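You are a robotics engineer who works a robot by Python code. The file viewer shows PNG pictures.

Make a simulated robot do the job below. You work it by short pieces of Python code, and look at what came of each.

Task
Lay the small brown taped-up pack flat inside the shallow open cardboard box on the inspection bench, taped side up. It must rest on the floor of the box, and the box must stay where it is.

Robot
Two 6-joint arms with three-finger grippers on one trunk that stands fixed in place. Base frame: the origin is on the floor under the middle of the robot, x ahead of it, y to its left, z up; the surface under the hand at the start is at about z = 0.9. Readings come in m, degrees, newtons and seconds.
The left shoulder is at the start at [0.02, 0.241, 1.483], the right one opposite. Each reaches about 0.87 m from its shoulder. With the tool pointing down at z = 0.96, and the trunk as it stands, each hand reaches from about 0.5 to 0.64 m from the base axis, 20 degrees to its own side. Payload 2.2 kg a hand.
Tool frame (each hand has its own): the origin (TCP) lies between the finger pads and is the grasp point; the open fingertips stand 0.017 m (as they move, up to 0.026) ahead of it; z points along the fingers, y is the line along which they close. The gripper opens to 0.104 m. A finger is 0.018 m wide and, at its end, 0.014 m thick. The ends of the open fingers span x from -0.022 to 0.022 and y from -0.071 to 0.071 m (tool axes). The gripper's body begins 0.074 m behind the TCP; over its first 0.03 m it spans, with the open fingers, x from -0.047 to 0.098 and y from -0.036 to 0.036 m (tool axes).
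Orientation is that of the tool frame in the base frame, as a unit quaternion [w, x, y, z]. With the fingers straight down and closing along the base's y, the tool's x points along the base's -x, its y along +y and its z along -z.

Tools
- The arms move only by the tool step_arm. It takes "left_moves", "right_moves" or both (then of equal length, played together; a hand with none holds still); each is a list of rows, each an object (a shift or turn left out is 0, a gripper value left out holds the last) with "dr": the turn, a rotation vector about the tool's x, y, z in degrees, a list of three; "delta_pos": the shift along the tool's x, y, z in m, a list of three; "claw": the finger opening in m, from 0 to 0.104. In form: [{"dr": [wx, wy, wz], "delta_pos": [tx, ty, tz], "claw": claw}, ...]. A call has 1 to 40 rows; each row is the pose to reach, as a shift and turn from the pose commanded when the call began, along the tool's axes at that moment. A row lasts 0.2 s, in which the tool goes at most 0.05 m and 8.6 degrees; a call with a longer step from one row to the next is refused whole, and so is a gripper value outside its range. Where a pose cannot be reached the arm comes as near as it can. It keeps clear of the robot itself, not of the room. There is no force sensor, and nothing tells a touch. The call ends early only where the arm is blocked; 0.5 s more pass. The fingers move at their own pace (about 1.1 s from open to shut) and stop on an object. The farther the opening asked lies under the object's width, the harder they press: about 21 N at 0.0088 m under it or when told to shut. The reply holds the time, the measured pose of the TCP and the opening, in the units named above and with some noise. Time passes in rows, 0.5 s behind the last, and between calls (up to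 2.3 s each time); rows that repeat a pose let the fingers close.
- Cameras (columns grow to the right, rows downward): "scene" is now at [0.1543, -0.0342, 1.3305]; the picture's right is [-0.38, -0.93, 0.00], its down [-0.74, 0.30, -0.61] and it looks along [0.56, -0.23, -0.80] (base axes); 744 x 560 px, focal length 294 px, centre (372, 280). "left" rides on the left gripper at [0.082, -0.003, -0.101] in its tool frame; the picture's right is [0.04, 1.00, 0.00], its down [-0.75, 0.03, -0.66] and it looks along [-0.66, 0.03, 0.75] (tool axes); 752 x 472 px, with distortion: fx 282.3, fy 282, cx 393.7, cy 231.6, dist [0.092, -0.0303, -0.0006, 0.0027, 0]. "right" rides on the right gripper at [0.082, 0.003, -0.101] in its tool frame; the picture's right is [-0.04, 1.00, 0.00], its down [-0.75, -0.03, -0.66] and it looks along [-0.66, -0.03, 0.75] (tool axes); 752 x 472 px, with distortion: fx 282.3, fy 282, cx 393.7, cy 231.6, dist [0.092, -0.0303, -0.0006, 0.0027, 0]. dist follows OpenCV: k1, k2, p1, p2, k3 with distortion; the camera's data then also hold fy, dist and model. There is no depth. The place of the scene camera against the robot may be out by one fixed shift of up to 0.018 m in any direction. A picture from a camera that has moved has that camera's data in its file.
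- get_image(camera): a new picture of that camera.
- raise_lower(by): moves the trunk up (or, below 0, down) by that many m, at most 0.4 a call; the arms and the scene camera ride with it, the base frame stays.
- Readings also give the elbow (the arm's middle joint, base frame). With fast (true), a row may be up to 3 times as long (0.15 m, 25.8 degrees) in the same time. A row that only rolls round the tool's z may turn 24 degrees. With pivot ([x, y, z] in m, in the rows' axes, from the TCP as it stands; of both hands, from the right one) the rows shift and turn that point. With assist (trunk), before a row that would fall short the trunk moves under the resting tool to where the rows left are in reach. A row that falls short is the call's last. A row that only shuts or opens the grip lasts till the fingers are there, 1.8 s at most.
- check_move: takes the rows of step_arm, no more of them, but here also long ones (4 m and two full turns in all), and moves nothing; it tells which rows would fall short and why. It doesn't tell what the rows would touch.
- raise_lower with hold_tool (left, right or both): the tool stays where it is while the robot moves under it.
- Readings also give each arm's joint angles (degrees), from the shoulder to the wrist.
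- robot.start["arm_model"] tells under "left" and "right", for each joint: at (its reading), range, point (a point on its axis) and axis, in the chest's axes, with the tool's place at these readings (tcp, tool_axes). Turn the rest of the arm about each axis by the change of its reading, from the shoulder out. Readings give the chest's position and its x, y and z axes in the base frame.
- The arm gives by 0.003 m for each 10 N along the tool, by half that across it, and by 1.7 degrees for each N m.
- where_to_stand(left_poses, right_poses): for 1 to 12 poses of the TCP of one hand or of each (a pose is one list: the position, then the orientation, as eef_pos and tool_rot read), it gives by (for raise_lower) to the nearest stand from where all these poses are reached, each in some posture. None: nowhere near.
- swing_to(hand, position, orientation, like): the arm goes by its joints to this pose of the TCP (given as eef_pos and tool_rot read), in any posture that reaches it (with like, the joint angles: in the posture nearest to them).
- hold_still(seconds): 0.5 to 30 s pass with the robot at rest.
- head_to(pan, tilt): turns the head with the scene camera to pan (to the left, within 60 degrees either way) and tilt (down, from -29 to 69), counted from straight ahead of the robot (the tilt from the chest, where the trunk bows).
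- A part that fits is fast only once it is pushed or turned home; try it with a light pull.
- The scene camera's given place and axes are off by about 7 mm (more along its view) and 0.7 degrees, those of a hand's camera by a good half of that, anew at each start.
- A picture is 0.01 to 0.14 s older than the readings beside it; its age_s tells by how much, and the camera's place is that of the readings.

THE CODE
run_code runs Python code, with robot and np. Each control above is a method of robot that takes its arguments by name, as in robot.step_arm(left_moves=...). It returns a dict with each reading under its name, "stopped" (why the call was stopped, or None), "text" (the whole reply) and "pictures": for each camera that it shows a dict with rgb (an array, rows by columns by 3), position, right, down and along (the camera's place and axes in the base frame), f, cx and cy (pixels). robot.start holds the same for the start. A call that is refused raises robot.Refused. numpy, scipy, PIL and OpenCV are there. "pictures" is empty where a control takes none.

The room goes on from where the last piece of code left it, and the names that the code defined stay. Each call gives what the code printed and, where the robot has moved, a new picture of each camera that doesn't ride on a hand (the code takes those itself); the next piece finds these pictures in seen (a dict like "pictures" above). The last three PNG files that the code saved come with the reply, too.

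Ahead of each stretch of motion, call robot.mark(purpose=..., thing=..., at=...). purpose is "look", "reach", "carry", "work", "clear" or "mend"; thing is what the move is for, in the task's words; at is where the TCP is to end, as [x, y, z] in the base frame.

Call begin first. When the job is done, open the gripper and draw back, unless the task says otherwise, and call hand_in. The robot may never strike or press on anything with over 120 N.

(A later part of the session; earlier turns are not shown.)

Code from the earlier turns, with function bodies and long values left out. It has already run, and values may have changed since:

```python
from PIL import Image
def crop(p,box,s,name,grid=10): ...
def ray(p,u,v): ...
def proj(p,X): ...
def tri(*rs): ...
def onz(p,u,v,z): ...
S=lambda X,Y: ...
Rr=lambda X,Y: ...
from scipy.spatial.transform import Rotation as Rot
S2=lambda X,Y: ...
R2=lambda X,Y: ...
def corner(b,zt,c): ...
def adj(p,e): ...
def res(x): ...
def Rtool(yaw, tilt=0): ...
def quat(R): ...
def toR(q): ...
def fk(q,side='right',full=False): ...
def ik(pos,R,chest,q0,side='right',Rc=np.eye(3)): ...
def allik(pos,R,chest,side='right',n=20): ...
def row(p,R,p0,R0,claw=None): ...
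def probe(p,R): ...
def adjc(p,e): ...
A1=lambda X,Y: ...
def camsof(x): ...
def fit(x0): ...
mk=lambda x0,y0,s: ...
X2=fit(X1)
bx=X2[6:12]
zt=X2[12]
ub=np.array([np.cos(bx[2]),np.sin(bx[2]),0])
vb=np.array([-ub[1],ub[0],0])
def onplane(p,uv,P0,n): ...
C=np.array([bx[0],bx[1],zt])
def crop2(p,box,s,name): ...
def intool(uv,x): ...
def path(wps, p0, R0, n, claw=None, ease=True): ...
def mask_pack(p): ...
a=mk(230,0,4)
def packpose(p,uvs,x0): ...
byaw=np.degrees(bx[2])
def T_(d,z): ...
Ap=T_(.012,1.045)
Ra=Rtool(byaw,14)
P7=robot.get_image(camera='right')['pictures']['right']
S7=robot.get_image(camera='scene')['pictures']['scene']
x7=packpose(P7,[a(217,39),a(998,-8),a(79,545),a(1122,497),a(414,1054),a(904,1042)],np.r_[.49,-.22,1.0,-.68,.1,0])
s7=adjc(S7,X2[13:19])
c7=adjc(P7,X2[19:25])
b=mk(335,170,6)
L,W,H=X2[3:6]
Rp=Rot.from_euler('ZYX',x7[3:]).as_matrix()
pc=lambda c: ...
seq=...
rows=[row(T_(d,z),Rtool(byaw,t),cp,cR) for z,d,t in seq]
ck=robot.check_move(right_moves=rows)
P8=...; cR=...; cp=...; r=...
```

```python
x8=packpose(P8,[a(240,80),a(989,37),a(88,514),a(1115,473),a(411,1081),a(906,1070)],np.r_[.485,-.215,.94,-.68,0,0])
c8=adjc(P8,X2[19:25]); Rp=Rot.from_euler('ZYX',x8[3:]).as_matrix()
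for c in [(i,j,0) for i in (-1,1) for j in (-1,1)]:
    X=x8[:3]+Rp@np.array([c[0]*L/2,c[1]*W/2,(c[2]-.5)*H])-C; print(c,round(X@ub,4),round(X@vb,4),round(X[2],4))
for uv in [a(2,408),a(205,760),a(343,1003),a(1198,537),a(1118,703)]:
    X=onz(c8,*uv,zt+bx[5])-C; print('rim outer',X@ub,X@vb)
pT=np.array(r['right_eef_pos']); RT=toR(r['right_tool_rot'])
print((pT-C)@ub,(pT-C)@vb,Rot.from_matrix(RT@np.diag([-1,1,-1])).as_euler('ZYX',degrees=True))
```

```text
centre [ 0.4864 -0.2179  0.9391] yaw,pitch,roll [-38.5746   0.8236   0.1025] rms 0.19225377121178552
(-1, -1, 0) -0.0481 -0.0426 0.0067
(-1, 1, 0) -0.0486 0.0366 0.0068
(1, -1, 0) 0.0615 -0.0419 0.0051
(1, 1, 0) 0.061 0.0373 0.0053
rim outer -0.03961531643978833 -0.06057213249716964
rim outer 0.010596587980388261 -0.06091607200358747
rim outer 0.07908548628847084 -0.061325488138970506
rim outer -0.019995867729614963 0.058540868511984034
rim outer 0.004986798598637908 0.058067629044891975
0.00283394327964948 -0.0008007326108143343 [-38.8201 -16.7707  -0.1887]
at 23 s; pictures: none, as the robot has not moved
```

```python
Ep=np.array([.485,-.335,1.10]); Re=Rtool(byaw,10)
rows,ps=path(([cp+[0,0,.06]+.004*ub,cp+[0,0,.11]+.012*ub,Ep],Re),cp,cR,10)
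for i,w in enumerate(rows): w['claw']=0.091 if i<1 else 0.104
rows=[{'claw':0.091}]+rows
print(np.array(ps)); ck=robot.check_move(right_moves=rows); print(ck['text'])
if 'every row is in reach' in ck['text']:
    robot.mark(purpose='clear',thing='small brown taped-up pack',at=[float(v) for v in Ep])
    r=robot.step_arm(right_moves=rows); print(r['text']); cp,cR=Ep.copy(),Re
    P9=robot.get_image(camera='right')['pictures']['right']; Image.fromarray(P9['rgb']).save('r.png')
    S9=robot.get_image(camera='scene')['pictures']['scene']; crop(S9,(335,190,475,330),7,'a.png')
```

```text
[[ 0.4869 -0.2182  0.9932]
 [ 0.4882 -0.2206  1.0138]
 [ 0.4895 -0.2258  1.0342]
 [ 0.4903 -0.2353  1.053 ]
 [ 0.4905 -0.2499  1.0689]
 [ 0.4899 -0.2692  1.0814]
 [ 0.4886 -0.2914  1.0904]
 [ 0.4869 -0.3128  1.096 ]
 [ 0.4856 -0.3288  1.0991]
 [ 0.485  -0.335   1.1   ]]
every row is in reach
time: 25.4
left_eef_pos: [0.6148, 0.2405, 1.113]
left_tool_rot: [-0.001, 0.0, 1.0, -0.001]
left_width: 0.1038
left_joint angles: [48.2, 0.0, 0.0, 47.1, 0.0, -95.4, 0.0]
left_elbow: [0.2949, 0.2395, 1.3263]
right_eef_pos: [0.4862, -0.3329, 1.1008]
right_tool_rot: [0.082, 0.334, 0.939, -0.028]
right_width: 0.1038
right_joint angles: [17.6, 11.3, 0.0, 94.2, 5.1, -103.9, 38.0]
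right_elbow: [0.1506, -0.3071, 1.2217]
right joints allow a turn about the tool's z of: [130.0, -210.0]
trunk travel left (down, up): [-0.725, 0.017]
chest position: [0.0001, -0.0001, 1.532]
chest axes: [[1.0, 0.0, -0.0003], [0.0, 1.0, 0.0001], [0.0003, -0.0001, 1.0]]
head pan, tilt: [-22.2, 52.7]
at 25 s; pictures: scene, r.png, a.png
```

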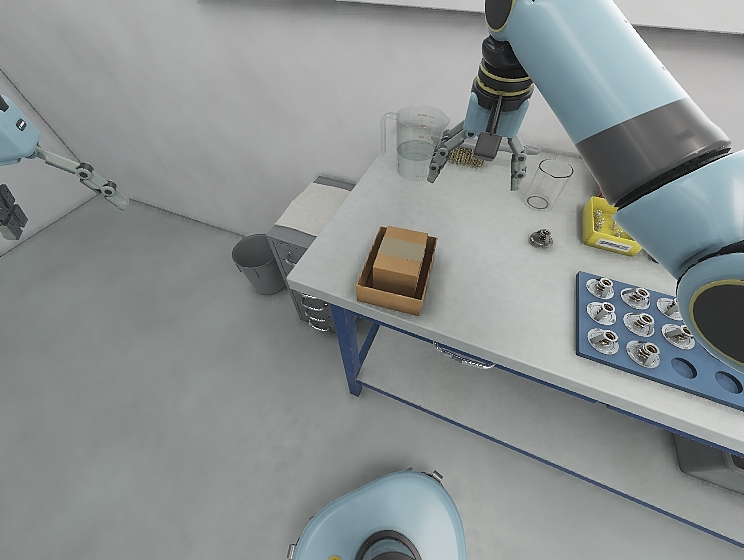

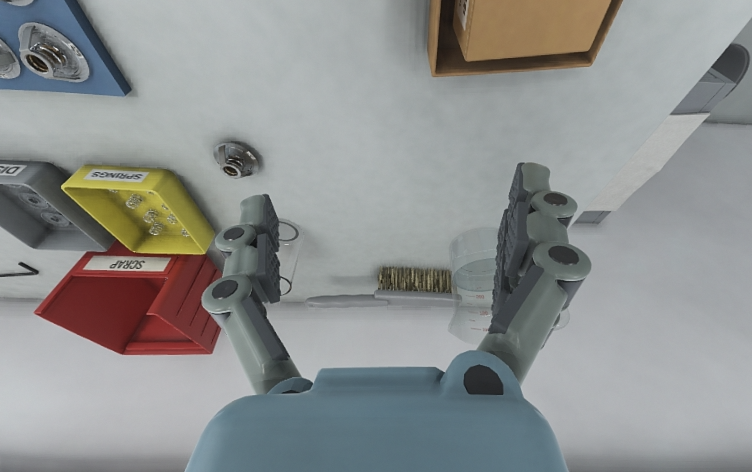

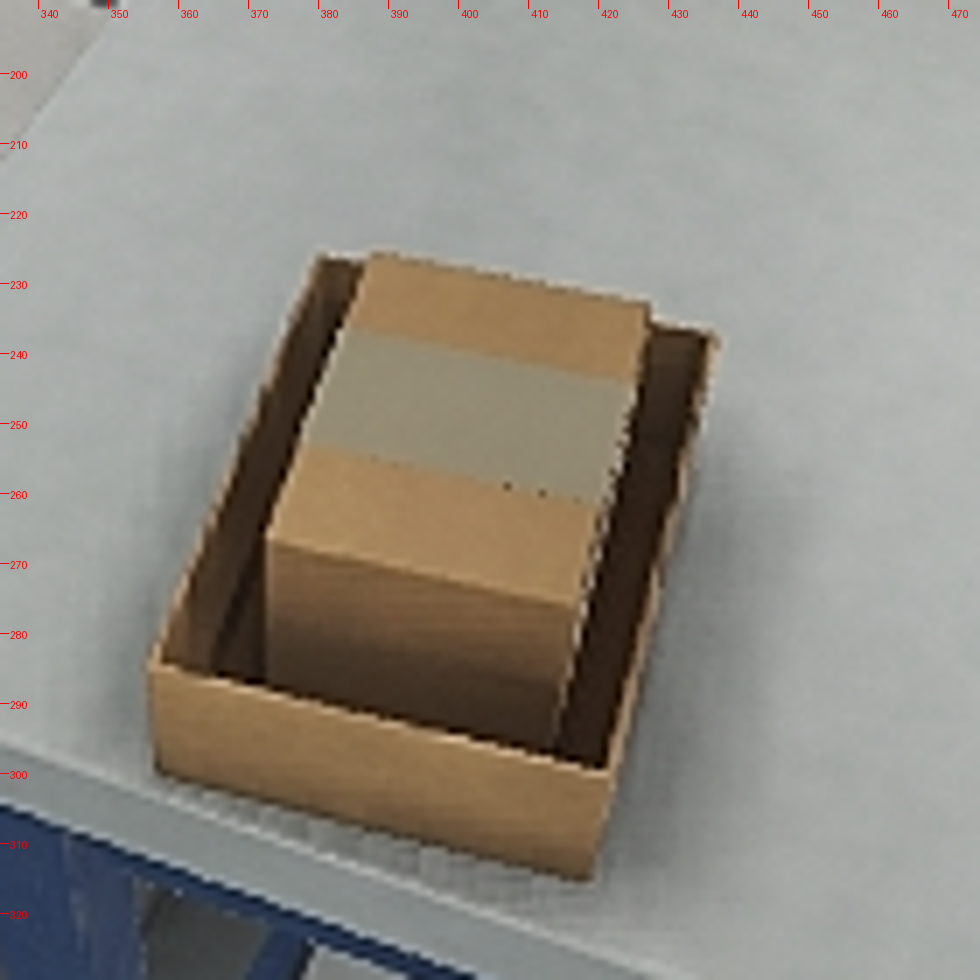

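```python
s9=adjc(S9,X2[13:19]); b=mk(335,190,7)
for c,uv in [((-1,1,0),b(156,772)),((-1,-1,0),b(593,882)),((-1,1,1),b(148,662)),((-1,-1,1),b(614,774)),((1,-1,1),b(720,335)),((1,1,1),b(317,253))]:
    print('box shift',c,onz(s9,*uv,zt+c[2]*bx[5])-corner(bx,zt,c))
Q=[onz(s9,*uv,zt+.004+H)-C for uv in [b(265,537),b(584,604),b(652,303),b(371,250)]]
print([(round(q@ub,4),round(q@vb,4)) for q in Q]); print([round(np.linalg.norm(Q[i]-Q[(i+1)%4]),4) for i in range(4)])
```

```text
box shift (-1, 1, 0) [ 0.0023 -0.0001  0.    ]
box shift (-1, -1, 0) [ 0.0009 -0.0011  0.    ]
box shift (-1, 1, 1) [ 0.0027 -0.0007  0.    ]
box shift (-1, -1, 1) [ 0.0022 -0.0007  0.    ]
box shift (1, -1, 1) [-0.0005 -0.0001  0.    ]
box shift (1, 1, 1) [0.001  0.0002 0.    ]
[(np.float64(-0.0473), np.float64(0.0383)), (np.float64(-0.046), np.float64(-0.0423)), (np.float64(0.0623), np.float64(-0.0399)), (np.float64(0.0615), np.float64(0.0395))]
[np.float64(0.0807), np.float64(0.1083), np.float64(0.0794), np.float64(0.1088)]
at 25 s; pictures: none, as the robot has not moved
```

Request:
hand_in()

```text
Handed in.
```

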